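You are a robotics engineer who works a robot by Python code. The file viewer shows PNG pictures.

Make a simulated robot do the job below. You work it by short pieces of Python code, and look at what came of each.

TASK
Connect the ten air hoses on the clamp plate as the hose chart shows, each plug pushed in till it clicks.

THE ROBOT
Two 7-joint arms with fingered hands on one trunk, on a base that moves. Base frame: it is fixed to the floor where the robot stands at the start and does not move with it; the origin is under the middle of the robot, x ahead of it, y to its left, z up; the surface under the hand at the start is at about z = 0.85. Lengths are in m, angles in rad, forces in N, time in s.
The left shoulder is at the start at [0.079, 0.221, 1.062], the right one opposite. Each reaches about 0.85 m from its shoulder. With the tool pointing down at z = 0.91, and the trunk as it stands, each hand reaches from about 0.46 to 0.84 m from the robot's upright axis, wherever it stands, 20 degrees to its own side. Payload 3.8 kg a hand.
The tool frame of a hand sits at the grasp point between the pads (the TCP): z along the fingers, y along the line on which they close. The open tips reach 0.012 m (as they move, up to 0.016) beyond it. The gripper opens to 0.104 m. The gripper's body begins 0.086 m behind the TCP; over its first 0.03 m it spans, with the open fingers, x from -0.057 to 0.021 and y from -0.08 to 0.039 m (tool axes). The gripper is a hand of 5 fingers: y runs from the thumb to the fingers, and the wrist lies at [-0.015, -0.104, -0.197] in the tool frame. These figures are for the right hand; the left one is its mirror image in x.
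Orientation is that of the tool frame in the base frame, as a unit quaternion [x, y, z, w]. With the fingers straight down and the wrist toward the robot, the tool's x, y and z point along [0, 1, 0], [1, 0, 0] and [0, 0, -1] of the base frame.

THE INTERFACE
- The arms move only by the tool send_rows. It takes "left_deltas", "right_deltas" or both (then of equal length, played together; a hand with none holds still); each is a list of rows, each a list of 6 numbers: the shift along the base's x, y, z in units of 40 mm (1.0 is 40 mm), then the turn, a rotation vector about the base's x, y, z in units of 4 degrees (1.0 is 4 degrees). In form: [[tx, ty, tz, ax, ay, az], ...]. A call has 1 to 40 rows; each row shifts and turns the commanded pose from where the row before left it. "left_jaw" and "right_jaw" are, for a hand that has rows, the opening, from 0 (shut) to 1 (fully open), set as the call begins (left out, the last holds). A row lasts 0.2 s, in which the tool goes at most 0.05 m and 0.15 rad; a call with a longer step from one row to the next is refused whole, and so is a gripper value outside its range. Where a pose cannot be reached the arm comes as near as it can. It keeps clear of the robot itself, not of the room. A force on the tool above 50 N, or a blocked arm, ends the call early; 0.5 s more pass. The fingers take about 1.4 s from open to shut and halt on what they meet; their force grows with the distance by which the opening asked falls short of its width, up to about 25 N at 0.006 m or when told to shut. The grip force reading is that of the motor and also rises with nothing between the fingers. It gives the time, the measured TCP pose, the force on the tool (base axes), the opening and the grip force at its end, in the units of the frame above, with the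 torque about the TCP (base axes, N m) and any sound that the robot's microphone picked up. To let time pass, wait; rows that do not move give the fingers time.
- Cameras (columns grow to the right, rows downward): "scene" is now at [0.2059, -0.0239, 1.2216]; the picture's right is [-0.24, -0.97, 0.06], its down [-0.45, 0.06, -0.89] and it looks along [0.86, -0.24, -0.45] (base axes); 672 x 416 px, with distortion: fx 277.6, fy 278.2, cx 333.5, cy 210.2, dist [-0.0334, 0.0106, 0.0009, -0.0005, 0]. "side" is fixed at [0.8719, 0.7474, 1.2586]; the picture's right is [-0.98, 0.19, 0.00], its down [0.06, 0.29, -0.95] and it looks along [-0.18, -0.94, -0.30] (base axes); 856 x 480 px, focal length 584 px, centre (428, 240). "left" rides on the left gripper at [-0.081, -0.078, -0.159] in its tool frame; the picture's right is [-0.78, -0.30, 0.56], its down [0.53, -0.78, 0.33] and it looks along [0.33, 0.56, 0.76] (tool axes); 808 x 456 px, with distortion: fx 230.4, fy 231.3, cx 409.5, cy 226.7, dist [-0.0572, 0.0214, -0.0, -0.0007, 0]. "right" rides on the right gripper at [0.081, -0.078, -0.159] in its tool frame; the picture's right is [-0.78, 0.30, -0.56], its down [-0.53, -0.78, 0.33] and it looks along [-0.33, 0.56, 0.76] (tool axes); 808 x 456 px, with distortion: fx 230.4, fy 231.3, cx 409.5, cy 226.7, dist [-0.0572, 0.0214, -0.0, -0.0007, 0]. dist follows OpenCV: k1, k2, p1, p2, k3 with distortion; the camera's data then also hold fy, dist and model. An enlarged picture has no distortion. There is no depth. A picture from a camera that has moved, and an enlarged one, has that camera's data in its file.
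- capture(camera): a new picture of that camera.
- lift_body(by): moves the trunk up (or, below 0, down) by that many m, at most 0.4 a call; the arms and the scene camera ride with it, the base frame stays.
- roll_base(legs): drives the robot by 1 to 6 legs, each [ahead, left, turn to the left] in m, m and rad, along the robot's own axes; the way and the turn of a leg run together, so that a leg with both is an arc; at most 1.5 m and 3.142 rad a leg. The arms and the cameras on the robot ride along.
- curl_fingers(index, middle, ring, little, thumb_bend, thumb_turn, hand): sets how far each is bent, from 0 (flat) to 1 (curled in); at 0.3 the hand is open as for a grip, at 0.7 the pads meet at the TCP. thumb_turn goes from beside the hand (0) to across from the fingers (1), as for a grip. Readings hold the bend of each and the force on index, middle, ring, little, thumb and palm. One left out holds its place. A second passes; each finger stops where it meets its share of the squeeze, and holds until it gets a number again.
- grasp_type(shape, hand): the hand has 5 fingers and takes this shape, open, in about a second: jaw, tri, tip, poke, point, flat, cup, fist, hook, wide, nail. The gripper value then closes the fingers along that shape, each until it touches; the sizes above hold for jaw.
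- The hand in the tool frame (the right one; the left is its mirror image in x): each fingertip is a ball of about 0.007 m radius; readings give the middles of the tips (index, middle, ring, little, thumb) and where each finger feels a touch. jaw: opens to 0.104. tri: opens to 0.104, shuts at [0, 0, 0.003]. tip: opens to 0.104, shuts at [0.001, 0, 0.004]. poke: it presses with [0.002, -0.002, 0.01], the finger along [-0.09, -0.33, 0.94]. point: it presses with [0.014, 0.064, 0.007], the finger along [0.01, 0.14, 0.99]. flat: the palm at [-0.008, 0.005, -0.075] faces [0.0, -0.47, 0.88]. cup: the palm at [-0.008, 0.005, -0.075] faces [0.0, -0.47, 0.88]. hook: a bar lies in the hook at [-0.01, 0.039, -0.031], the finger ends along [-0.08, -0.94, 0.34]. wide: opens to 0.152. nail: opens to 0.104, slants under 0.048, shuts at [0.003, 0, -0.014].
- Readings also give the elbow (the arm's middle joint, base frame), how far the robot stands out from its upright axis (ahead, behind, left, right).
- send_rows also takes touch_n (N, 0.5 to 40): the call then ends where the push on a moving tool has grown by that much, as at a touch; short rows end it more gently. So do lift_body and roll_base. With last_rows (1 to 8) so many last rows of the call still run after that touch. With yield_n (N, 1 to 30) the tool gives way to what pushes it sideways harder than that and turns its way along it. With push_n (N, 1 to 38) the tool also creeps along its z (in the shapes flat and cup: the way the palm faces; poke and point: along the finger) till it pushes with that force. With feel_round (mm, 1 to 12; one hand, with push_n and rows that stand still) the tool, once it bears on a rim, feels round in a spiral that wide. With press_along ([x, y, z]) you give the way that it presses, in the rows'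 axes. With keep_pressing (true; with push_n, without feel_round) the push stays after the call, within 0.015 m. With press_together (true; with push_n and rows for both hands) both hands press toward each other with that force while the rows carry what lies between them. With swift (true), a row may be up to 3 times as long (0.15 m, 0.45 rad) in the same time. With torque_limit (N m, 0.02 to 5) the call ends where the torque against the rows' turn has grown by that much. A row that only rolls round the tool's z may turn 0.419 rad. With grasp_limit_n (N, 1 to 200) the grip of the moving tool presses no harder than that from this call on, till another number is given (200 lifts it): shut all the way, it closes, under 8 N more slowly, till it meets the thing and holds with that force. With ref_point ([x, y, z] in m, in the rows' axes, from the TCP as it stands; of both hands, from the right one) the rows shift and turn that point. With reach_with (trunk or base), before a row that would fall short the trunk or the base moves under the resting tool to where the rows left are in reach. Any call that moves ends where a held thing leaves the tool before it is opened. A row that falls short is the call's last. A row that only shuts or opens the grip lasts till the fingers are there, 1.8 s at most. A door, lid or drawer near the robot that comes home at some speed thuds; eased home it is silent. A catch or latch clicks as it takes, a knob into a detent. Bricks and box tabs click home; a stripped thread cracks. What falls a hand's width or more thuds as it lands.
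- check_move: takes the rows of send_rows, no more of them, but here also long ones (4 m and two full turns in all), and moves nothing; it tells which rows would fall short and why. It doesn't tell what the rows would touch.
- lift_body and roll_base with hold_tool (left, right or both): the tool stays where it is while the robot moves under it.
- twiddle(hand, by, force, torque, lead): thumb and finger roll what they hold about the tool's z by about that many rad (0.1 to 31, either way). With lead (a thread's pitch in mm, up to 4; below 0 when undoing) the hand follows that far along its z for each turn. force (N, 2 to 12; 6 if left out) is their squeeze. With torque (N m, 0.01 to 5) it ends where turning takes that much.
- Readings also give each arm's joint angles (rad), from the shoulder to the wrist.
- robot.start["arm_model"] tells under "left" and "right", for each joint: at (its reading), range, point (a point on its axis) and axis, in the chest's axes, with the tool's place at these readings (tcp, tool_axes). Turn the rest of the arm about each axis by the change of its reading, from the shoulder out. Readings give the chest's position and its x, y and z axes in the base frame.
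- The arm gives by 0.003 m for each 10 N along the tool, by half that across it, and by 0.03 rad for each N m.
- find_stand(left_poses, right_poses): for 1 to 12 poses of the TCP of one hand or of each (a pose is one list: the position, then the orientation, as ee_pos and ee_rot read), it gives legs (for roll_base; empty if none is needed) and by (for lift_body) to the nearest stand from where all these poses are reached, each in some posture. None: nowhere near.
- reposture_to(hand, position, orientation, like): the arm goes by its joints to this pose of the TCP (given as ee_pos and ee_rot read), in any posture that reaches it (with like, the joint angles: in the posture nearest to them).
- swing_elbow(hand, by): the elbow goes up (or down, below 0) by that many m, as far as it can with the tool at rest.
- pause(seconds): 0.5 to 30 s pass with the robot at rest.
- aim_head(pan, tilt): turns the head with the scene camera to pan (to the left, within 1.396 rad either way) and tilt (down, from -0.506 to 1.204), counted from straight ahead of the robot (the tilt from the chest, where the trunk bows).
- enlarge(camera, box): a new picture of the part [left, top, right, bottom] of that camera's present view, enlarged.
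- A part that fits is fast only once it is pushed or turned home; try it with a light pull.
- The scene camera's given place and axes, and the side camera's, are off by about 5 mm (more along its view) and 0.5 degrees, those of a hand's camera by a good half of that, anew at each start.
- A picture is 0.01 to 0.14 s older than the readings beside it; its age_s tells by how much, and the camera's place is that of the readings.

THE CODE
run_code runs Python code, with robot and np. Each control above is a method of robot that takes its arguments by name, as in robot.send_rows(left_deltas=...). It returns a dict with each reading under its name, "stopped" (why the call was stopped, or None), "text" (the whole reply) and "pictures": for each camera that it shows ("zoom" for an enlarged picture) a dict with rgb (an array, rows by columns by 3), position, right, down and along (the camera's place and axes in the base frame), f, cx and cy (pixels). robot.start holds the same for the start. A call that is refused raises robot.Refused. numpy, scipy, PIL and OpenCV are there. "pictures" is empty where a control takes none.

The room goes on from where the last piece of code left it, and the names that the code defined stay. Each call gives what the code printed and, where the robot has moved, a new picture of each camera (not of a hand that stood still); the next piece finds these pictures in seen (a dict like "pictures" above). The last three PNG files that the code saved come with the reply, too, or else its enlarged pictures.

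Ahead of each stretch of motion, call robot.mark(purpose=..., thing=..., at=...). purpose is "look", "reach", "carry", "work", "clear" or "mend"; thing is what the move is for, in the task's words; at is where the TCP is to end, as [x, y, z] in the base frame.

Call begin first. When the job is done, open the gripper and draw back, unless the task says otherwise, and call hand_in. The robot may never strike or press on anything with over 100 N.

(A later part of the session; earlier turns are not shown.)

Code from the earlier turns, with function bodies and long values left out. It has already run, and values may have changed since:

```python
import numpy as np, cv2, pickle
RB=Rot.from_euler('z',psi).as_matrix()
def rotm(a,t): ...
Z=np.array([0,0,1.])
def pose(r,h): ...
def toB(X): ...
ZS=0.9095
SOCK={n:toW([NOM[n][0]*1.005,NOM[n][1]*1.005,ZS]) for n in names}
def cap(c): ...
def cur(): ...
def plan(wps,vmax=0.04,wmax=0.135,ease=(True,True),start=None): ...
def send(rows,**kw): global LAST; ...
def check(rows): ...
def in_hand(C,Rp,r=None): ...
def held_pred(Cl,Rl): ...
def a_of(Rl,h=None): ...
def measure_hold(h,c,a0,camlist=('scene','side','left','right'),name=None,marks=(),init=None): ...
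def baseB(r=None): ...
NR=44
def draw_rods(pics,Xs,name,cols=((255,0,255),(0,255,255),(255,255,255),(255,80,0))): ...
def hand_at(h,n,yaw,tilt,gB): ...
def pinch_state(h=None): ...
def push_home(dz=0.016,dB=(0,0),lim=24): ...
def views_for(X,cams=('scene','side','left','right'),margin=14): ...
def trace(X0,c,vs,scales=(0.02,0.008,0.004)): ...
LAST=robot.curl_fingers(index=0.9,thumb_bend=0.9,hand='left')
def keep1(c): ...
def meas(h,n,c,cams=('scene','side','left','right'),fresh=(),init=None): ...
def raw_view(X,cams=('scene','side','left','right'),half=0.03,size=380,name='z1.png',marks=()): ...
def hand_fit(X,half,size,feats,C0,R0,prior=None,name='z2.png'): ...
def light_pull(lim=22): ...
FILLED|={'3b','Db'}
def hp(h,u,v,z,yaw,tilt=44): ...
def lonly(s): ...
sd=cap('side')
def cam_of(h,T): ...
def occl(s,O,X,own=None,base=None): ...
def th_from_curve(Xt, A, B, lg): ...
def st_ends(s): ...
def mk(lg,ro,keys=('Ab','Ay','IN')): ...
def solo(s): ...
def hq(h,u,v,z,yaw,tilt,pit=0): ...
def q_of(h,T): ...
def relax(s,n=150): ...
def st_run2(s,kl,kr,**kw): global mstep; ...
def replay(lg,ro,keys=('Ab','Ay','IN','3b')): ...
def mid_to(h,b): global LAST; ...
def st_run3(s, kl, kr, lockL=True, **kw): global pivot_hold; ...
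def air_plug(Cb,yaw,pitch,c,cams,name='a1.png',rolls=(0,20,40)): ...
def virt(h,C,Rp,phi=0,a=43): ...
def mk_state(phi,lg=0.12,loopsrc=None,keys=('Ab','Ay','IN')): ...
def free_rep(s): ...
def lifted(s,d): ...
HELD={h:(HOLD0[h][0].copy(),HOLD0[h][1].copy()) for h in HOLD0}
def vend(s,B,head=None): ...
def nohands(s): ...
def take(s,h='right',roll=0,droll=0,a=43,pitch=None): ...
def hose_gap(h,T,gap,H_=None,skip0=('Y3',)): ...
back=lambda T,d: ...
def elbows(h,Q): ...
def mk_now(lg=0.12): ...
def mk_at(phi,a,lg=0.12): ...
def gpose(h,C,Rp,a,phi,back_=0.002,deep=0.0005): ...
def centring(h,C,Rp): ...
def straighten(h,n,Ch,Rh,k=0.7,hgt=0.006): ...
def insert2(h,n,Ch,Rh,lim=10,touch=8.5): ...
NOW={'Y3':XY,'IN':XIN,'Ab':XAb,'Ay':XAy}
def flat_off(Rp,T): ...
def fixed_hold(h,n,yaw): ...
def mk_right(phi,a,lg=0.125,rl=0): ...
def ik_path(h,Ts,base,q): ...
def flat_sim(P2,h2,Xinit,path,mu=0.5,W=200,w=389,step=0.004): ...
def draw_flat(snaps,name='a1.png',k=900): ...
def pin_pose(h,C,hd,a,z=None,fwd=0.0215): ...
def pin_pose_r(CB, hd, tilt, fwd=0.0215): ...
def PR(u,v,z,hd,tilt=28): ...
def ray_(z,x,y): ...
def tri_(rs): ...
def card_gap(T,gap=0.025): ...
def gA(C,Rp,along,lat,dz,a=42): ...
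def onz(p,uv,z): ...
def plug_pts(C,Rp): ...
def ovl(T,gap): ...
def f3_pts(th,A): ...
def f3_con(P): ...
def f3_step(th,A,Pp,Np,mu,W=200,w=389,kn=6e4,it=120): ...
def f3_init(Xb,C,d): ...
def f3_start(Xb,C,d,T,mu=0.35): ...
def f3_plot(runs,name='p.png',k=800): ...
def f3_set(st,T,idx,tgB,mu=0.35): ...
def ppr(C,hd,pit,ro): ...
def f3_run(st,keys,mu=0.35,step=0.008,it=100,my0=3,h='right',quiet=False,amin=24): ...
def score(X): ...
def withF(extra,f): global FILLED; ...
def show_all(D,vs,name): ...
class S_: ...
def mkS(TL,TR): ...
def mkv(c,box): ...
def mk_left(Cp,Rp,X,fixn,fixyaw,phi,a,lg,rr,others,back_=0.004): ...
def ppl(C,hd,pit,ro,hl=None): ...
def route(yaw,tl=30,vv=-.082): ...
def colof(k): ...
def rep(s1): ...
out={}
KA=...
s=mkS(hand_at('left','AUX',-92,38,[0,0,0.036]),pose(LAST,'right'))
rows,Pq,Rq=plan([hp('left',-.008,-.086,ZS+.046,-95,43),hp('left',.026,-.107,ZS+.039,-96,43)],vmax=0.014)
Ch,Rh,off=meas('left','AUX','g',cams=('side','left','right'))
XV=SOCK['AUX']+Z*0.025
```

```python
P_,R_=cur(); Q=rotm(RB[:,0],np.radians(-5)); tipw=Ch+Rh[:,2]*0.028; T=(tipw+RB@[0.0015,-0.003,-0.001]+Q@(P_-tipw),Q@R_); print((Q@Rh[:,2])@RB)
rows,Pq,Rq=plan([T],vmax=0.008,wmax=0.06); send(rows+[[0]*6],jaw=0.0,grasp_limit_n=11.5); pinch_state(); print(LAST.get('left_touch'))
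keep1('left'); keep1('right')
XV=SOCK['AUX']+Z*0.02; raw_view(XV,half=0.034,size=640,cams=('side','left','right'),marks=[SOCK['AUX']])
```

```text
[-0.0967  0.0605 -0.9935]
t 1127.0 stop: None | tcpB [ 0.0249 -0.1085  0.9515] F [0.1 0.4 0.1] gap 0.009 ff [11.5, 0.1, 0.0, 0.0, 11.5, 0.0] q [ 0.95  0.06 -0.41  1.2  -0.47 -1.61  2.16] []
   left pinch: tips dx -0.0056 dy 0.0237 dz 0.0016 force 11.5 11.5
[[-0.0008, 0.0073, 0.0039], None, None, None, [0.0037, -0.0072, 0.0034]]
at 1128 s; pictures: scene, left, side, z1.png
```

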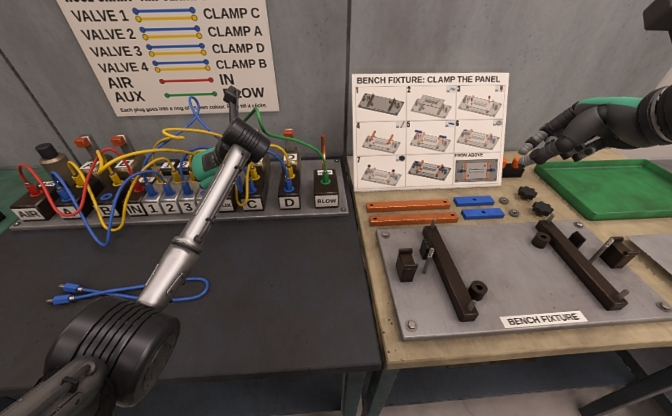

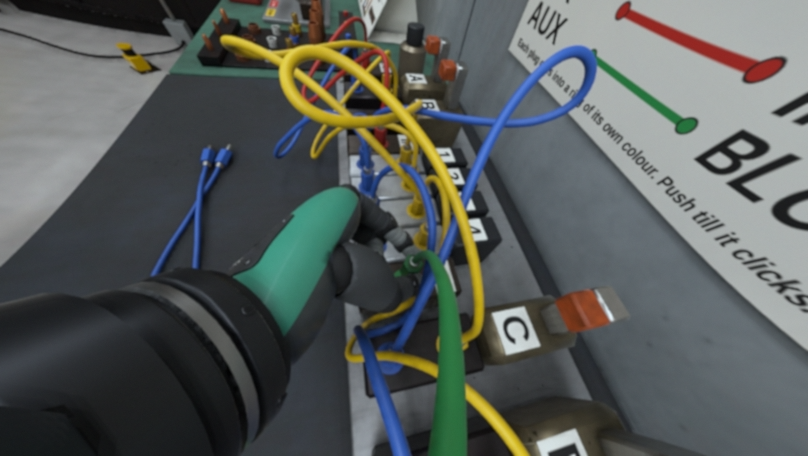

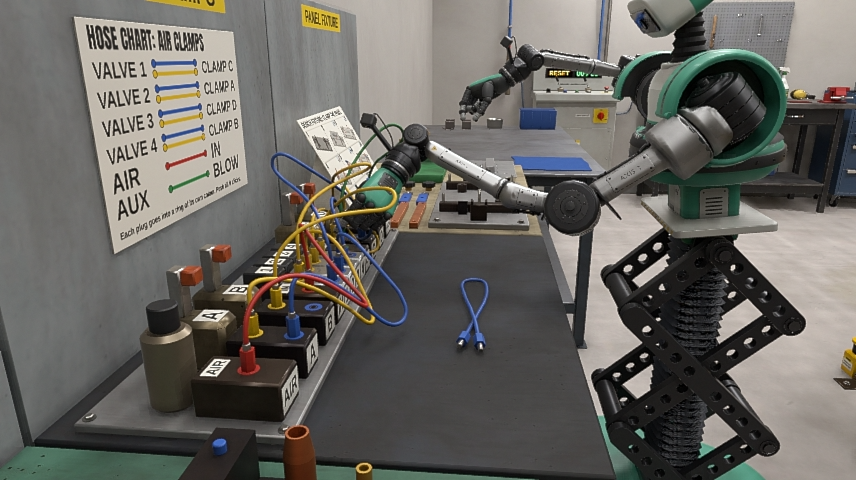

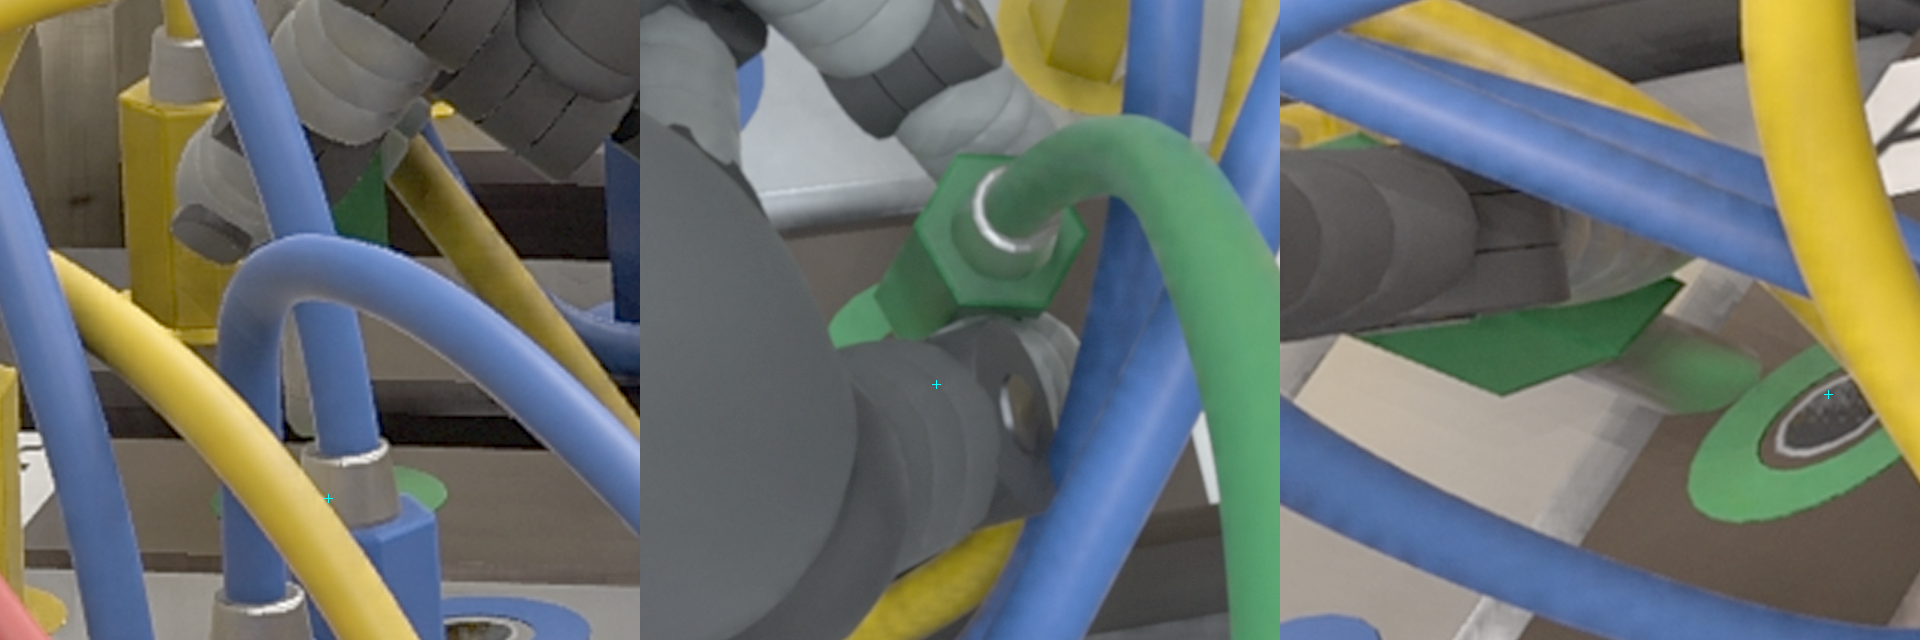

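```python
sh=lambda L_,dx,dy:[(x+dx,y+dy) for x,y in L_]
feats={'side':dict(tip=(324,427)),'left':dict(v=sh([(953,155),(914,223),(957,305),(1052,310),(1086,236)],4,13),b=sh([(874,293)],4,13)),'right':dict(tip=(1717,369),b=sh([(1503,396),(1618,358),(1683,281)],-5,-16))}
Ch,Rh=held_pred(*HELD['left'])
Ch,Rh=hand_fit(XV,0.034,640,feats,Ch,Rh,prior=None)
print('off',((Ch+Rh[:,2]*0.028-SOCK['AUX'])@RB).round(4)); centring('left',Ch,Rh); print(a_of(in_hand(Ch,Rh)[1],'left'))
```

```text
cost 4.6 n 22 axisB [ 0.003  0.124 -0.992] tip sd [0.0003 0.0004 0.0002]
off [-0.0002  0.0014  0.0086]
  plug centre from the tips (mm): outward -2.1 along pin 1.3 across 2.2
41.466548980972526
at 1132 s; pictures: z2.png
```

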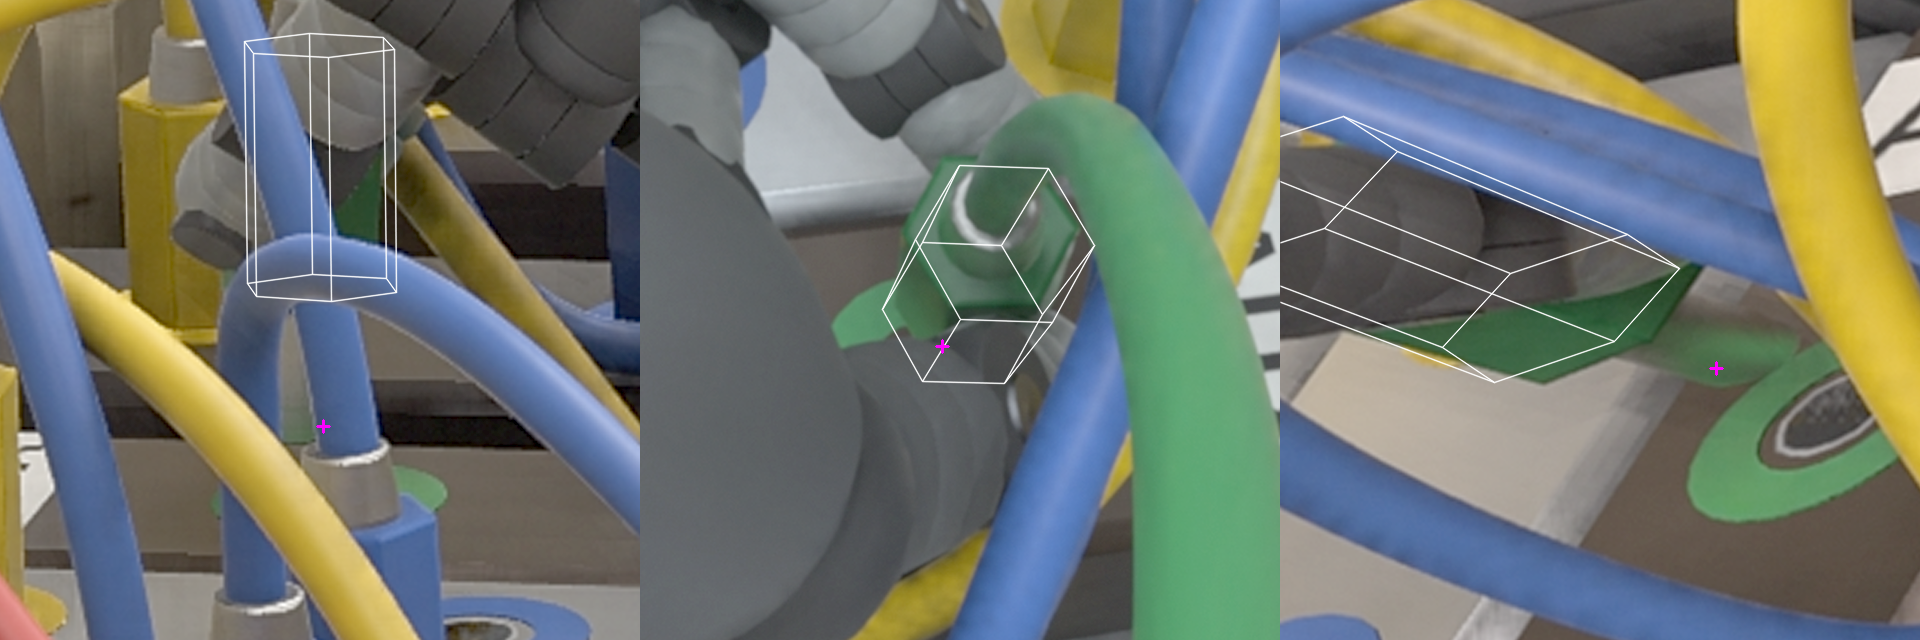

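```python
raw_view(XV,half=0.034,size=640,cams=('side','left','right'),marks=[SOCK['AUX']])
r_=robot.capture(camera='left'); print(r_.get('t'),r_.get('left_fingertips'),r_.get('left_touch'))
```

```text
None None None
at 1137 s; pictures: z1.png
```

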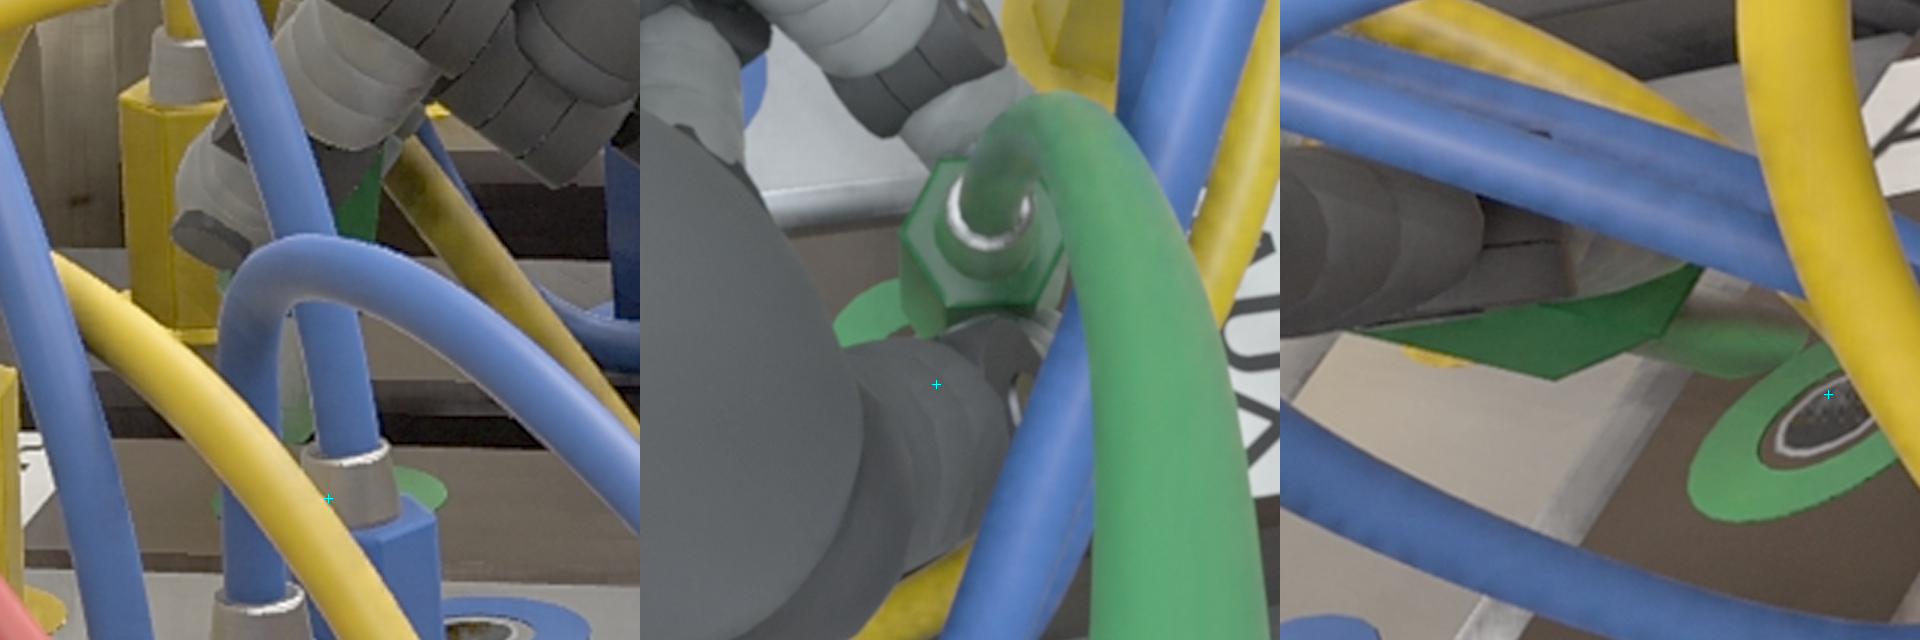

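```python
feats={'side':dict(tip=(274,432)),'left':dict(v=sh([(936,160),(898,233),(945,308),(1035,305),(1065,245)],4,13)),'right':dict(tip=(1775-5,351-16),b=sh([(1557,380),(1663,333),(1705,266)],-5,-16))}
Ch,Rh=hand_fit(XV,0.034,640,feats,Ch,Rh,prior=None)
off=(Ch+Rh[:,2]*0.028-SOCK['AUX'])@RB; print('off',off.round(4)); centring('left',Ch,Rh); HELD['left']=in_hand(Ch,Rh); print(a_of(HELD['left'][1],'left'))
robot.mark(purpose='work',thing='green hose plug into AUX',at=(SOCK['AUX']+Z*0.018).tolist())
T=straighten('left','AUX',Ch,Rh,k=0.45,hgt=0.004); rows,Pq,Rq=plan([T],vmax=0.008,wmax=0.06); print(len(rows))
send(rows+[[0]*6],jaw=0.0,grasp_limit_n=11.5,touch_n=4); pinch_state(); print(((cur()[0]-T[0])@RB).round(4))
keep1('left'); keep1('right'); raw_view(XV,half=0.034,size=640,cams=('side','left','right'),marks=[SOCK['AUX'],SOCK['AUX']+Z*0.004])
```

```text
cost 18.1 n 20 axisB [ 0.161  0.091 -0.983] tip sd [0.0003 0.0004 0.0002]
off [0.005  0.0005 0.0074]
  plug centre from the tips (mm): outward -1.7 along pin 2.5 across 2.3
32.495471125734994
4
t 1142.5 stop: None | tcpB [ 0.0245 -0.1078  0.9488] F [ 0.7 -0.5  0.5] gap 0.009 ff [11.4, 0.0, 0.0, 0.0, 11.3, 0.0] q [ 0.98  0.04 -0.37  1.16 -0.43 -1.64  2.12] []
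   left pinch: tips dx -0.0046 dy 0.0228 dz 0.0019 force 11.4 11.3
[ 0.0021 -0.0002  0.0003]
at 1143 s; pictures: scene, left, side, z2.png, z1.png
```

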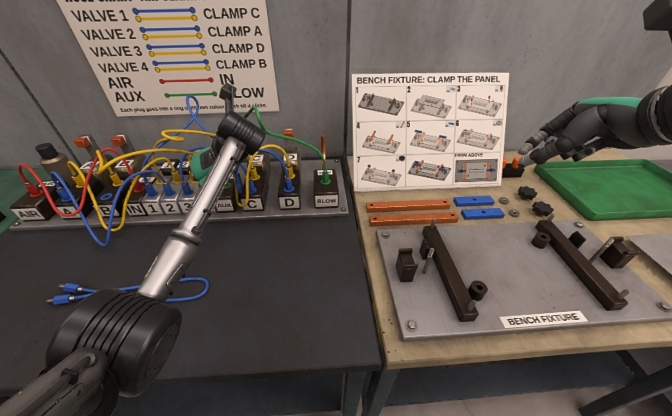

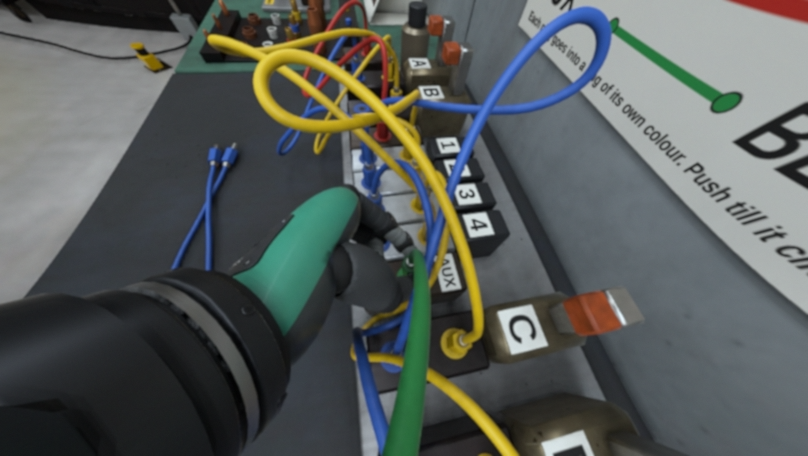

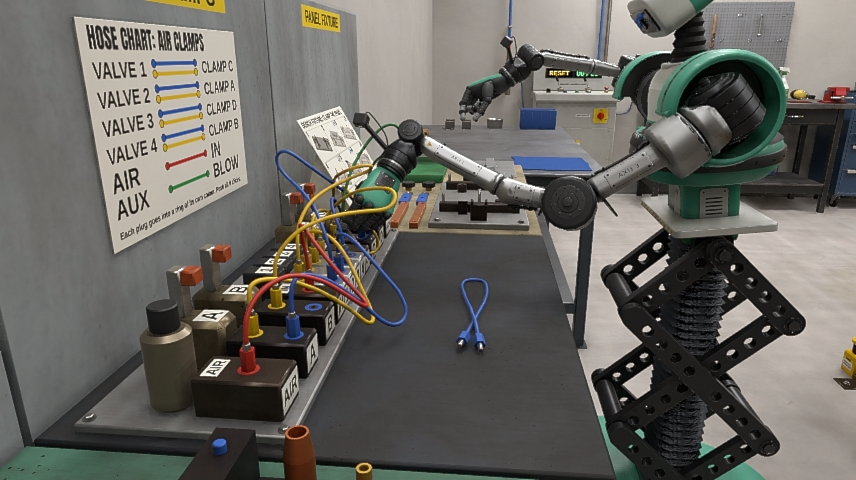

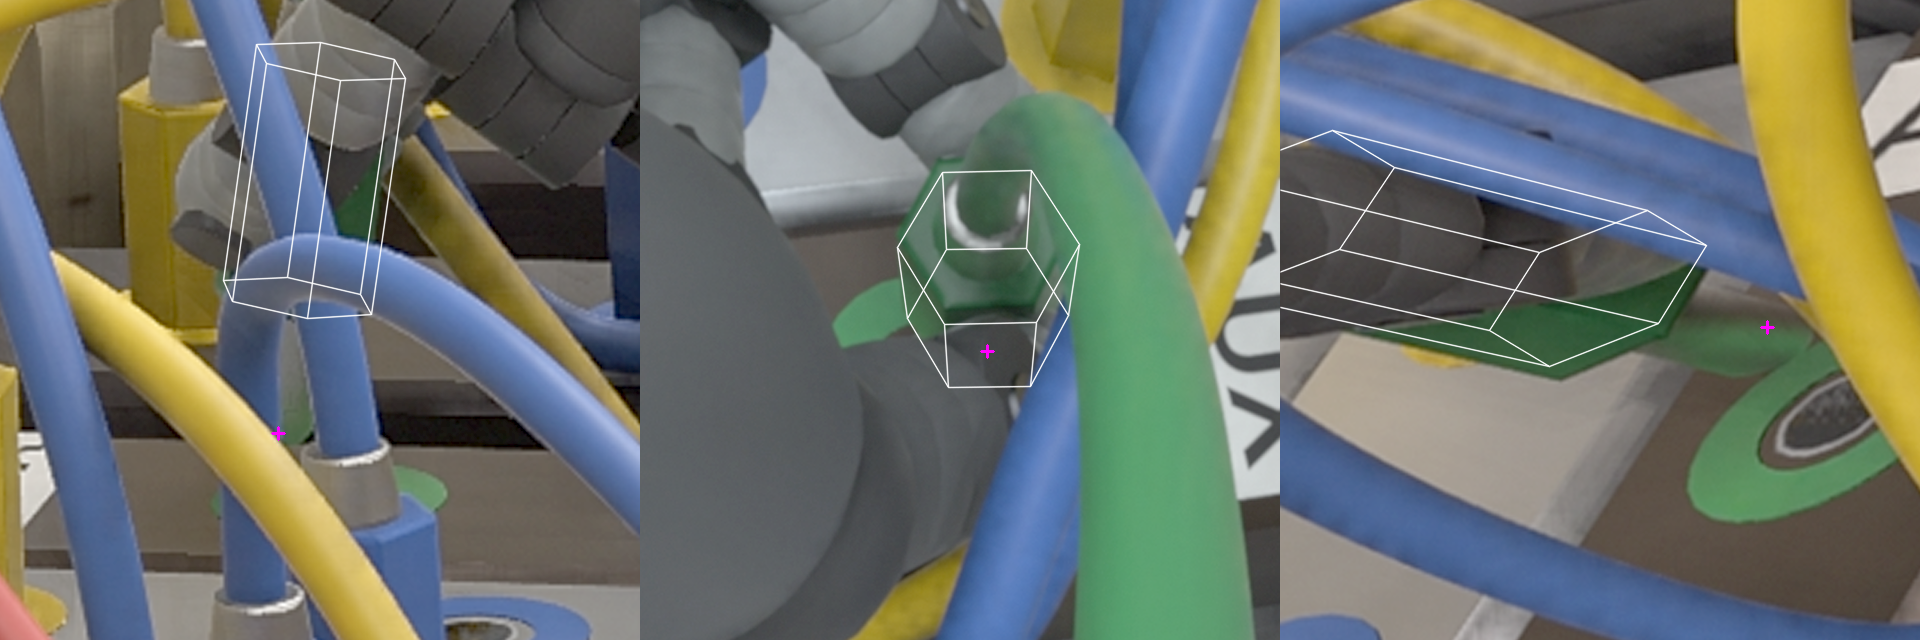

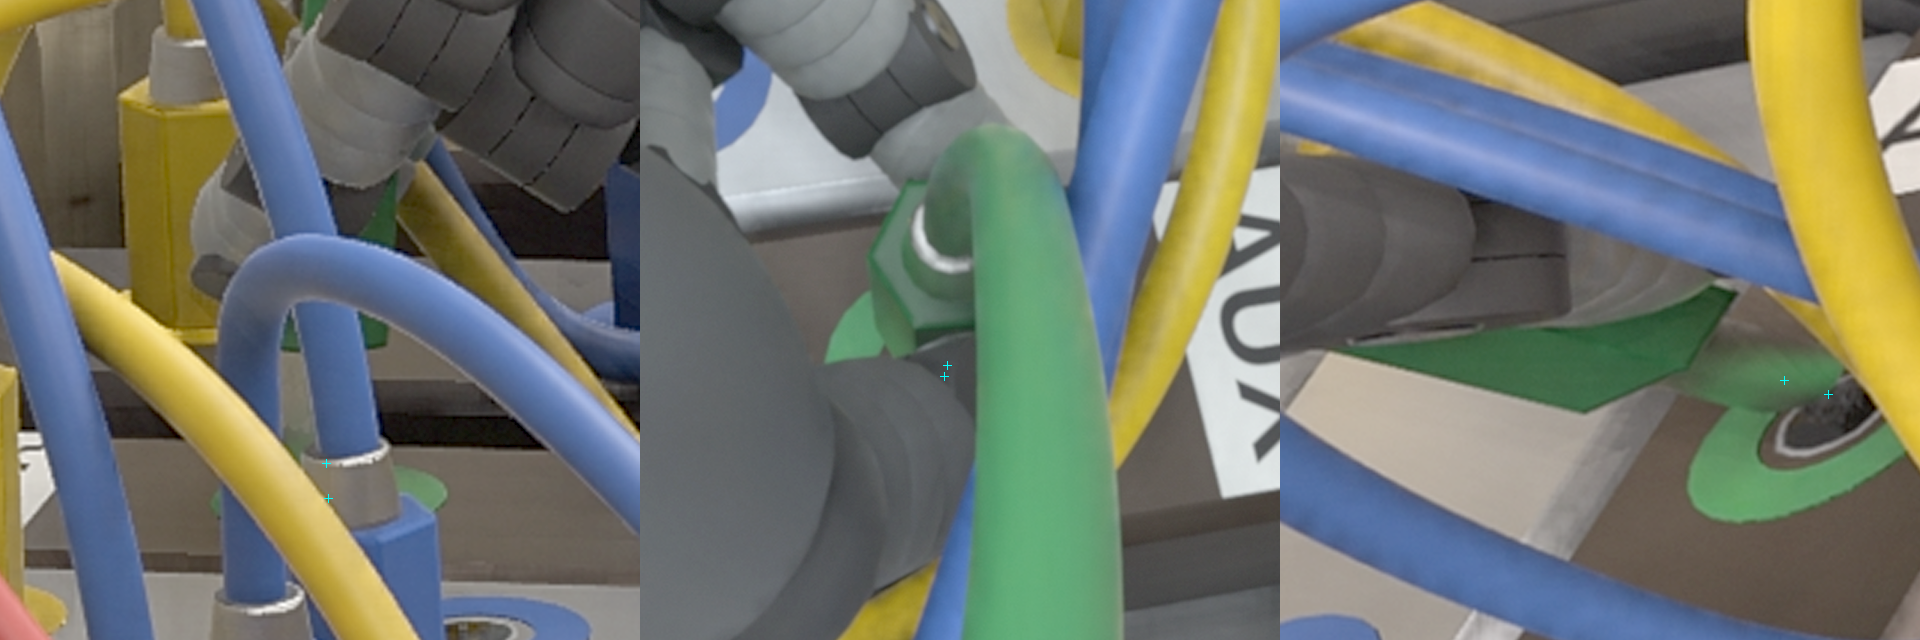

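```python
Ch,Rh=held_pred(*HELD['left']); print(((Ch+Rh[:,2]*0.028-SOCK['AUX'])@RB).round(4),(Rh[:,2]@RB).round(3))
Ch=SOCK['AUX']+RB@np.array([0.0026,0.0004,0.0037])-Rh[:,2]*0.028
insert2('left','AUX',Ch,Rh,lim=11.5,touch=8.5)
keep1('left'); keep1('right'); raw_view(XV,half=0.034,size=640,cams=('side','left','right'),marks=[SOCK['AUX']])
```

```text
[ 0.0024 -0.0004  0.0043] [ 0.096  0.044 -0.994]
t 1147.5 stop: None | tcpB [ 0.0198 -0.1098  0.9456] F [ 0.2  1.2 -0.1] gap 0.009 ff [11.4, 0.1, 0.1, 0.0, 11.4, 0.0] q [ 0.96  0.05 -0.37  1.18 -0.43 -1.65  2.12] []
  mouth off [-0.0021 -0.0016  0.0005]
hand tilt 38.3 -> 38.3 [(0.0187, 'valves', 'idxT'), (0.0162, 'valves', 'idxT'), (0.0136, 'valves', 'idxT')] seated [(0.0063, 'valves', 'idxT')]
t 1150.0 stop: None | tcpB [ 0.0246 -0.1045  0.9394] F [-0.9  0.7  4.5] gap 0.0074 ff [12.5, 0.1, 0.0, 0.1, 12.9, 0.0] q [ 0.97  0.05 -0.37  1.14 -0.43 -1.62  2.13] []
   left pinch: tips dx -0.0030 dy 0.0223 dz 0.0000 force 12.5 12.9
  short of plan by [-0.0003  0.0023  0.0041]
at 1150 s; pictures: scene, left, side, z1.png
```

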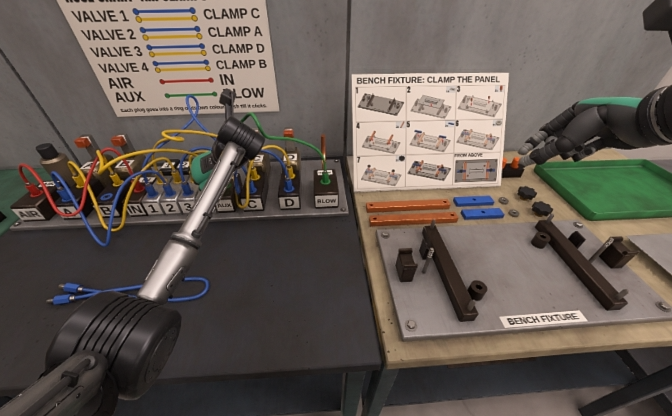

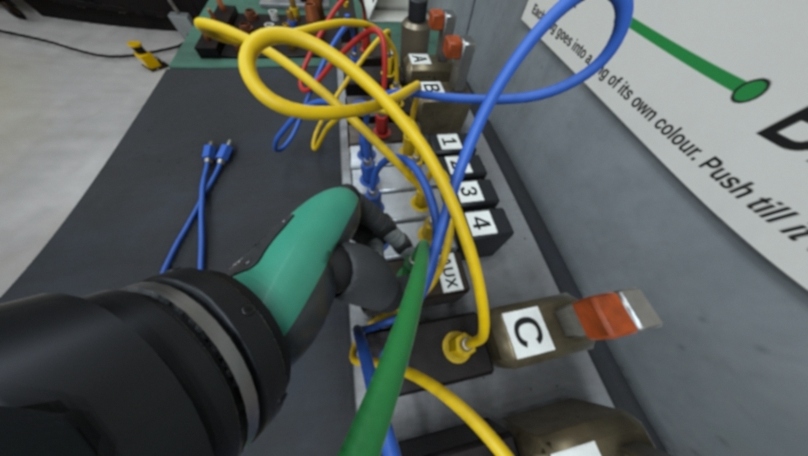

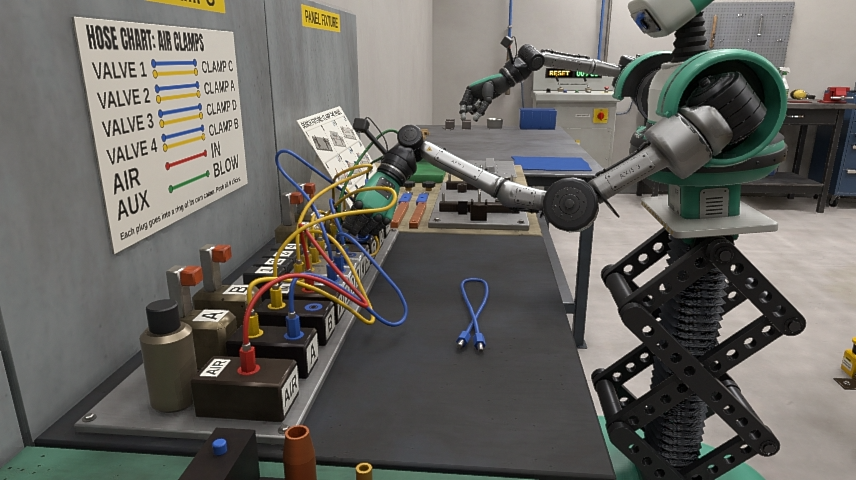

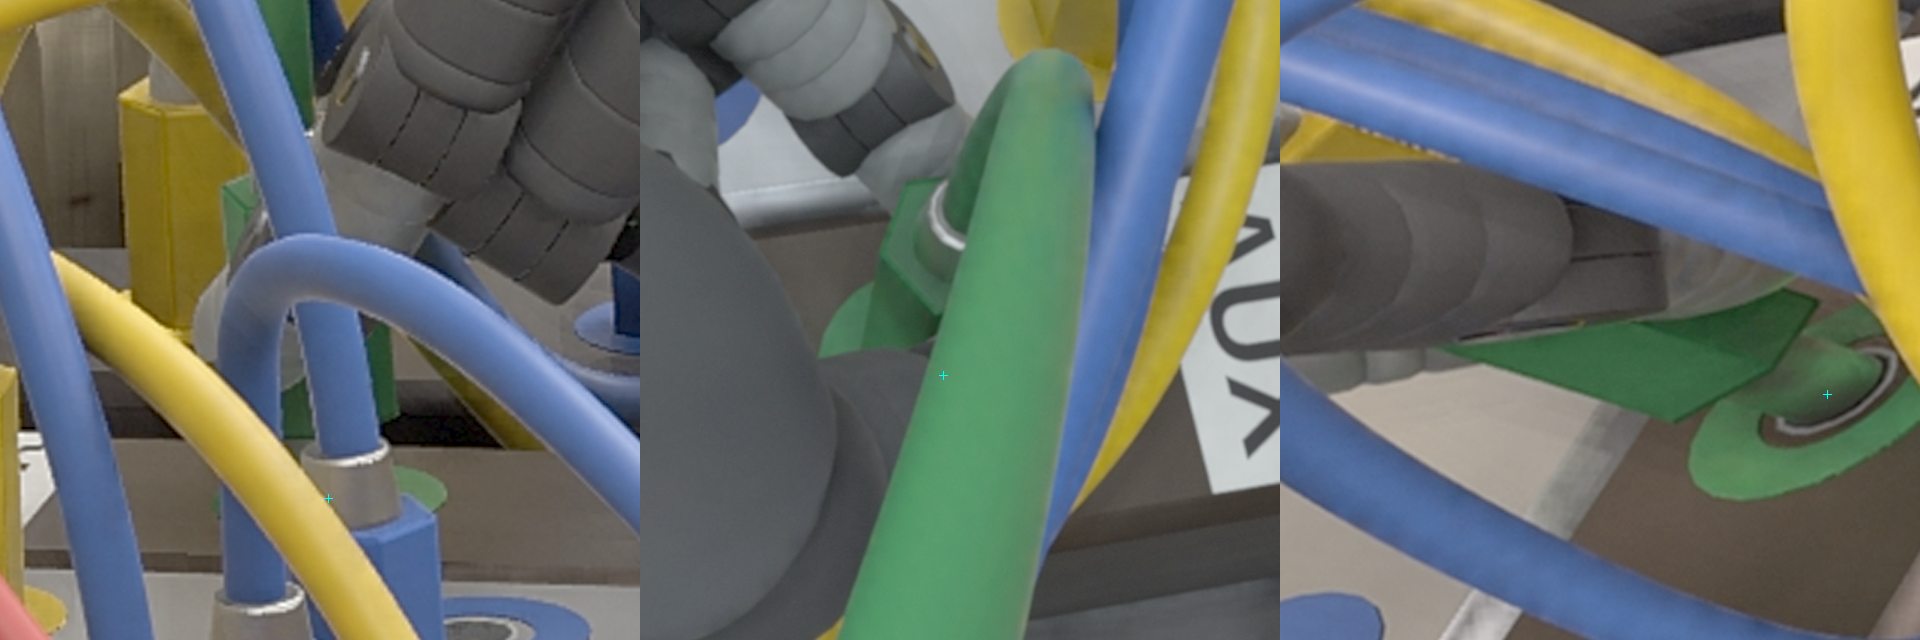

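```python
ok=push_home(dz=0.018,dB=(-0.0018,-0.0005),lim=20); print(ok,[l for l in LAST['text'].split('\n') if 'heard' in l])
keep1('left'); keep1('right'); raw_view(SOCK['AUX']+Z*0.012,half=0.03,size=560,cams=('side','left','right'),name='z2.png')
```

```text
t 1151.9 stop: None | tcpB [ 0.0234 -0.1043  0.9261] F [ 0.4 -0.1 14. ] gap 0.0075 ff [20.9, 0.0, 0.0, 0.1, 22.4, 0.0] q [ 0.94  0.05 -0.37  1.15 -0.44 -1.59  2.14] ['heard: snap']
   left pinch: tips dx -0.0026 dy 0.0232 dz 0.0012 force 20.9 22.4
True ['heard: snap']
at 1152 s; pictures: scene, left, side, z2.png
```

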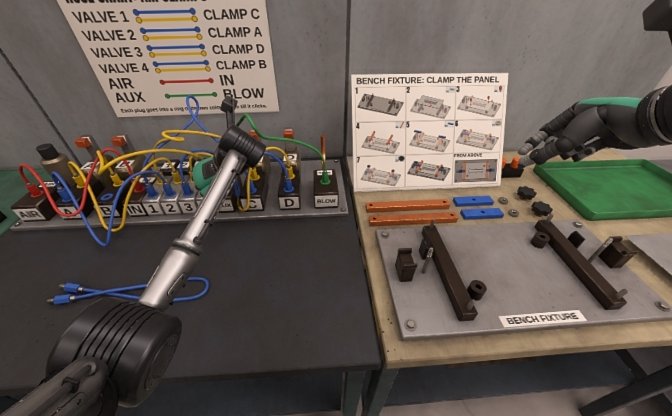

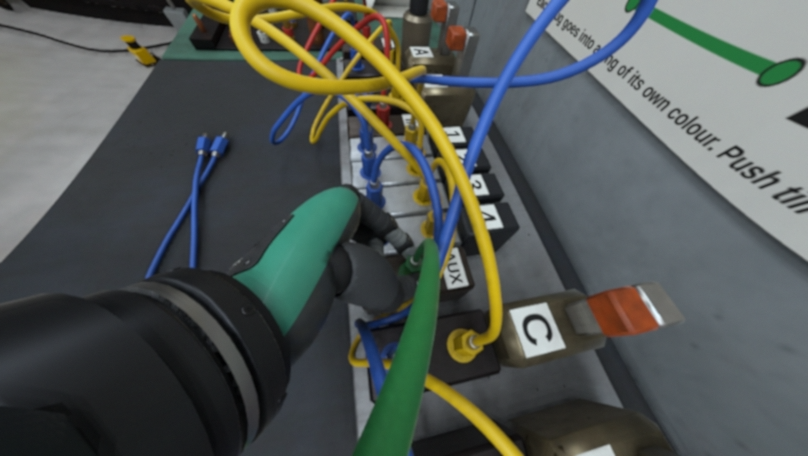

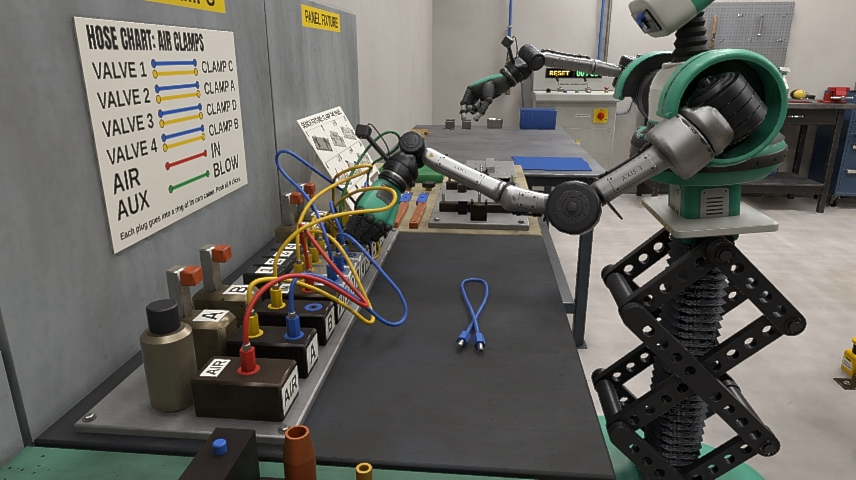

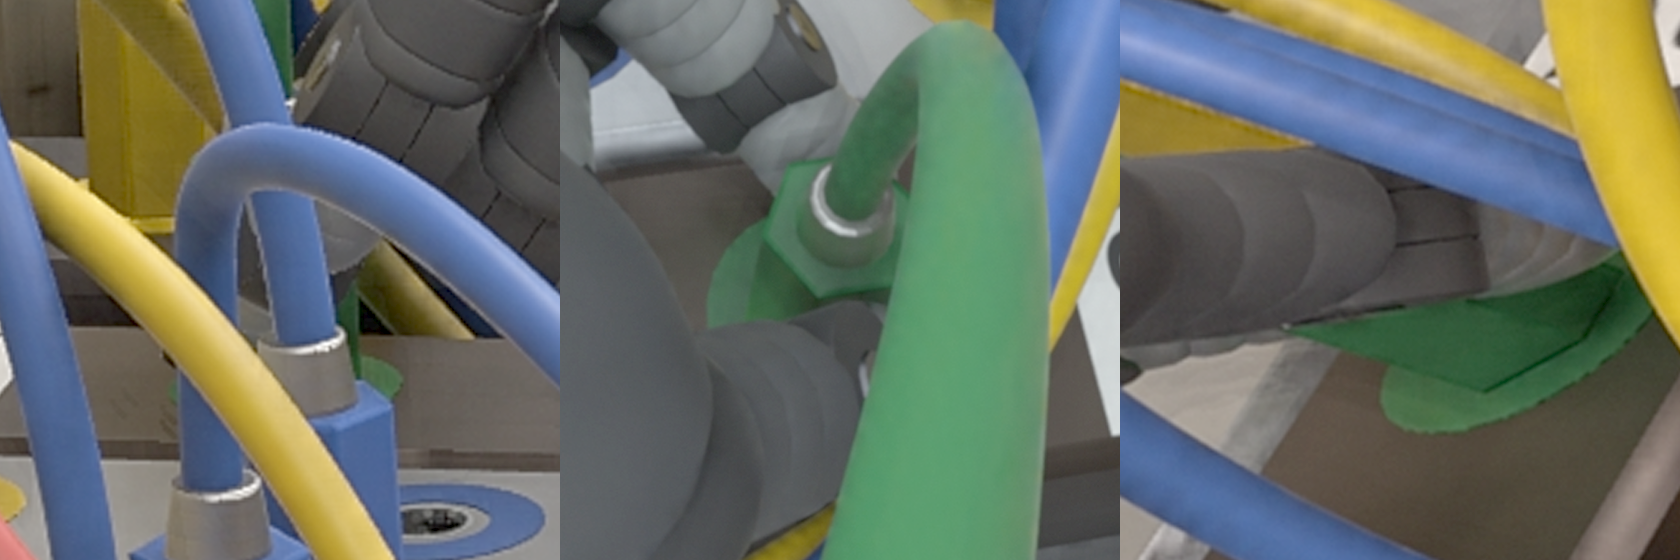

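```python
print(light_pull(lim=20)); FILLED.add('AUX') if isinstance(FILLED,set) else FILLED.append('AUX')
keep1('left'); keep1('right')
X0=out[(-90,5)].rods['new']['X'].copy(); X0=X0+np.linspace(1,0,NR+1)[:,None]*(SOCK['AUX']+Z*0.026-X0[0])+np.linspace(0,1,NR+1)[:,None]*(SOCK['BLOW']+Z*0.026-X0[-1])
vs=views_for(X0,cams=('scene','side','left','right'),margin=22)
NOW['G']=trace(X0,'g',vs); draw_rods(vs,[X0,NOW['G']],'a1.png'); print(toB(NOW['G'][::4]).round(3).tolist()); print('cam',toB(cam_of('left',cur())[0]).round(3),hose_gap('left',cur(),0.015,{'G':NOW['G'][5:]}))
raw_view(SOCK['AUX']+Z*0.012,half=0.03,size=400,cams=('side','right'),name='z2.png')
```

```text
t 1153.2 stop: None | tcpB [ 0.0235 -0.1046  0.9299] F [-0.  -1.2 -3.5] gap 0.0072 ff [17.5, 0.1, 0.1, 0.0, 19.4, 0.0] q [ 0.96  0.04 -0.36  1.14 -0.44 -1.61  2.13] []
  pull [-0.  -1.2 -3.5]
True
[[0.025, -0.106, 0.937], [0.024, -0.108, 0.983], [0.017, -0.129, 1.024], [0.005, -0.157, 1.06], [-0.013, -0.186, 1.093], [-0.046, -0.207, 1.121], [-0.064, -0.229, 1.093], [-0.035, -0.251, 1.065], [-0.015, -0.289, 1.049], [0.001, -0.324, 1.024], [0.017, -0.346, 0.984], [0.025, -0.352, 0.937]]
cam [-0.004 -0.164  1.113] {'G': (-3, 'Lwrist')}
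at 1153 s; pictures: scene, side, a1.png, z2.png
```

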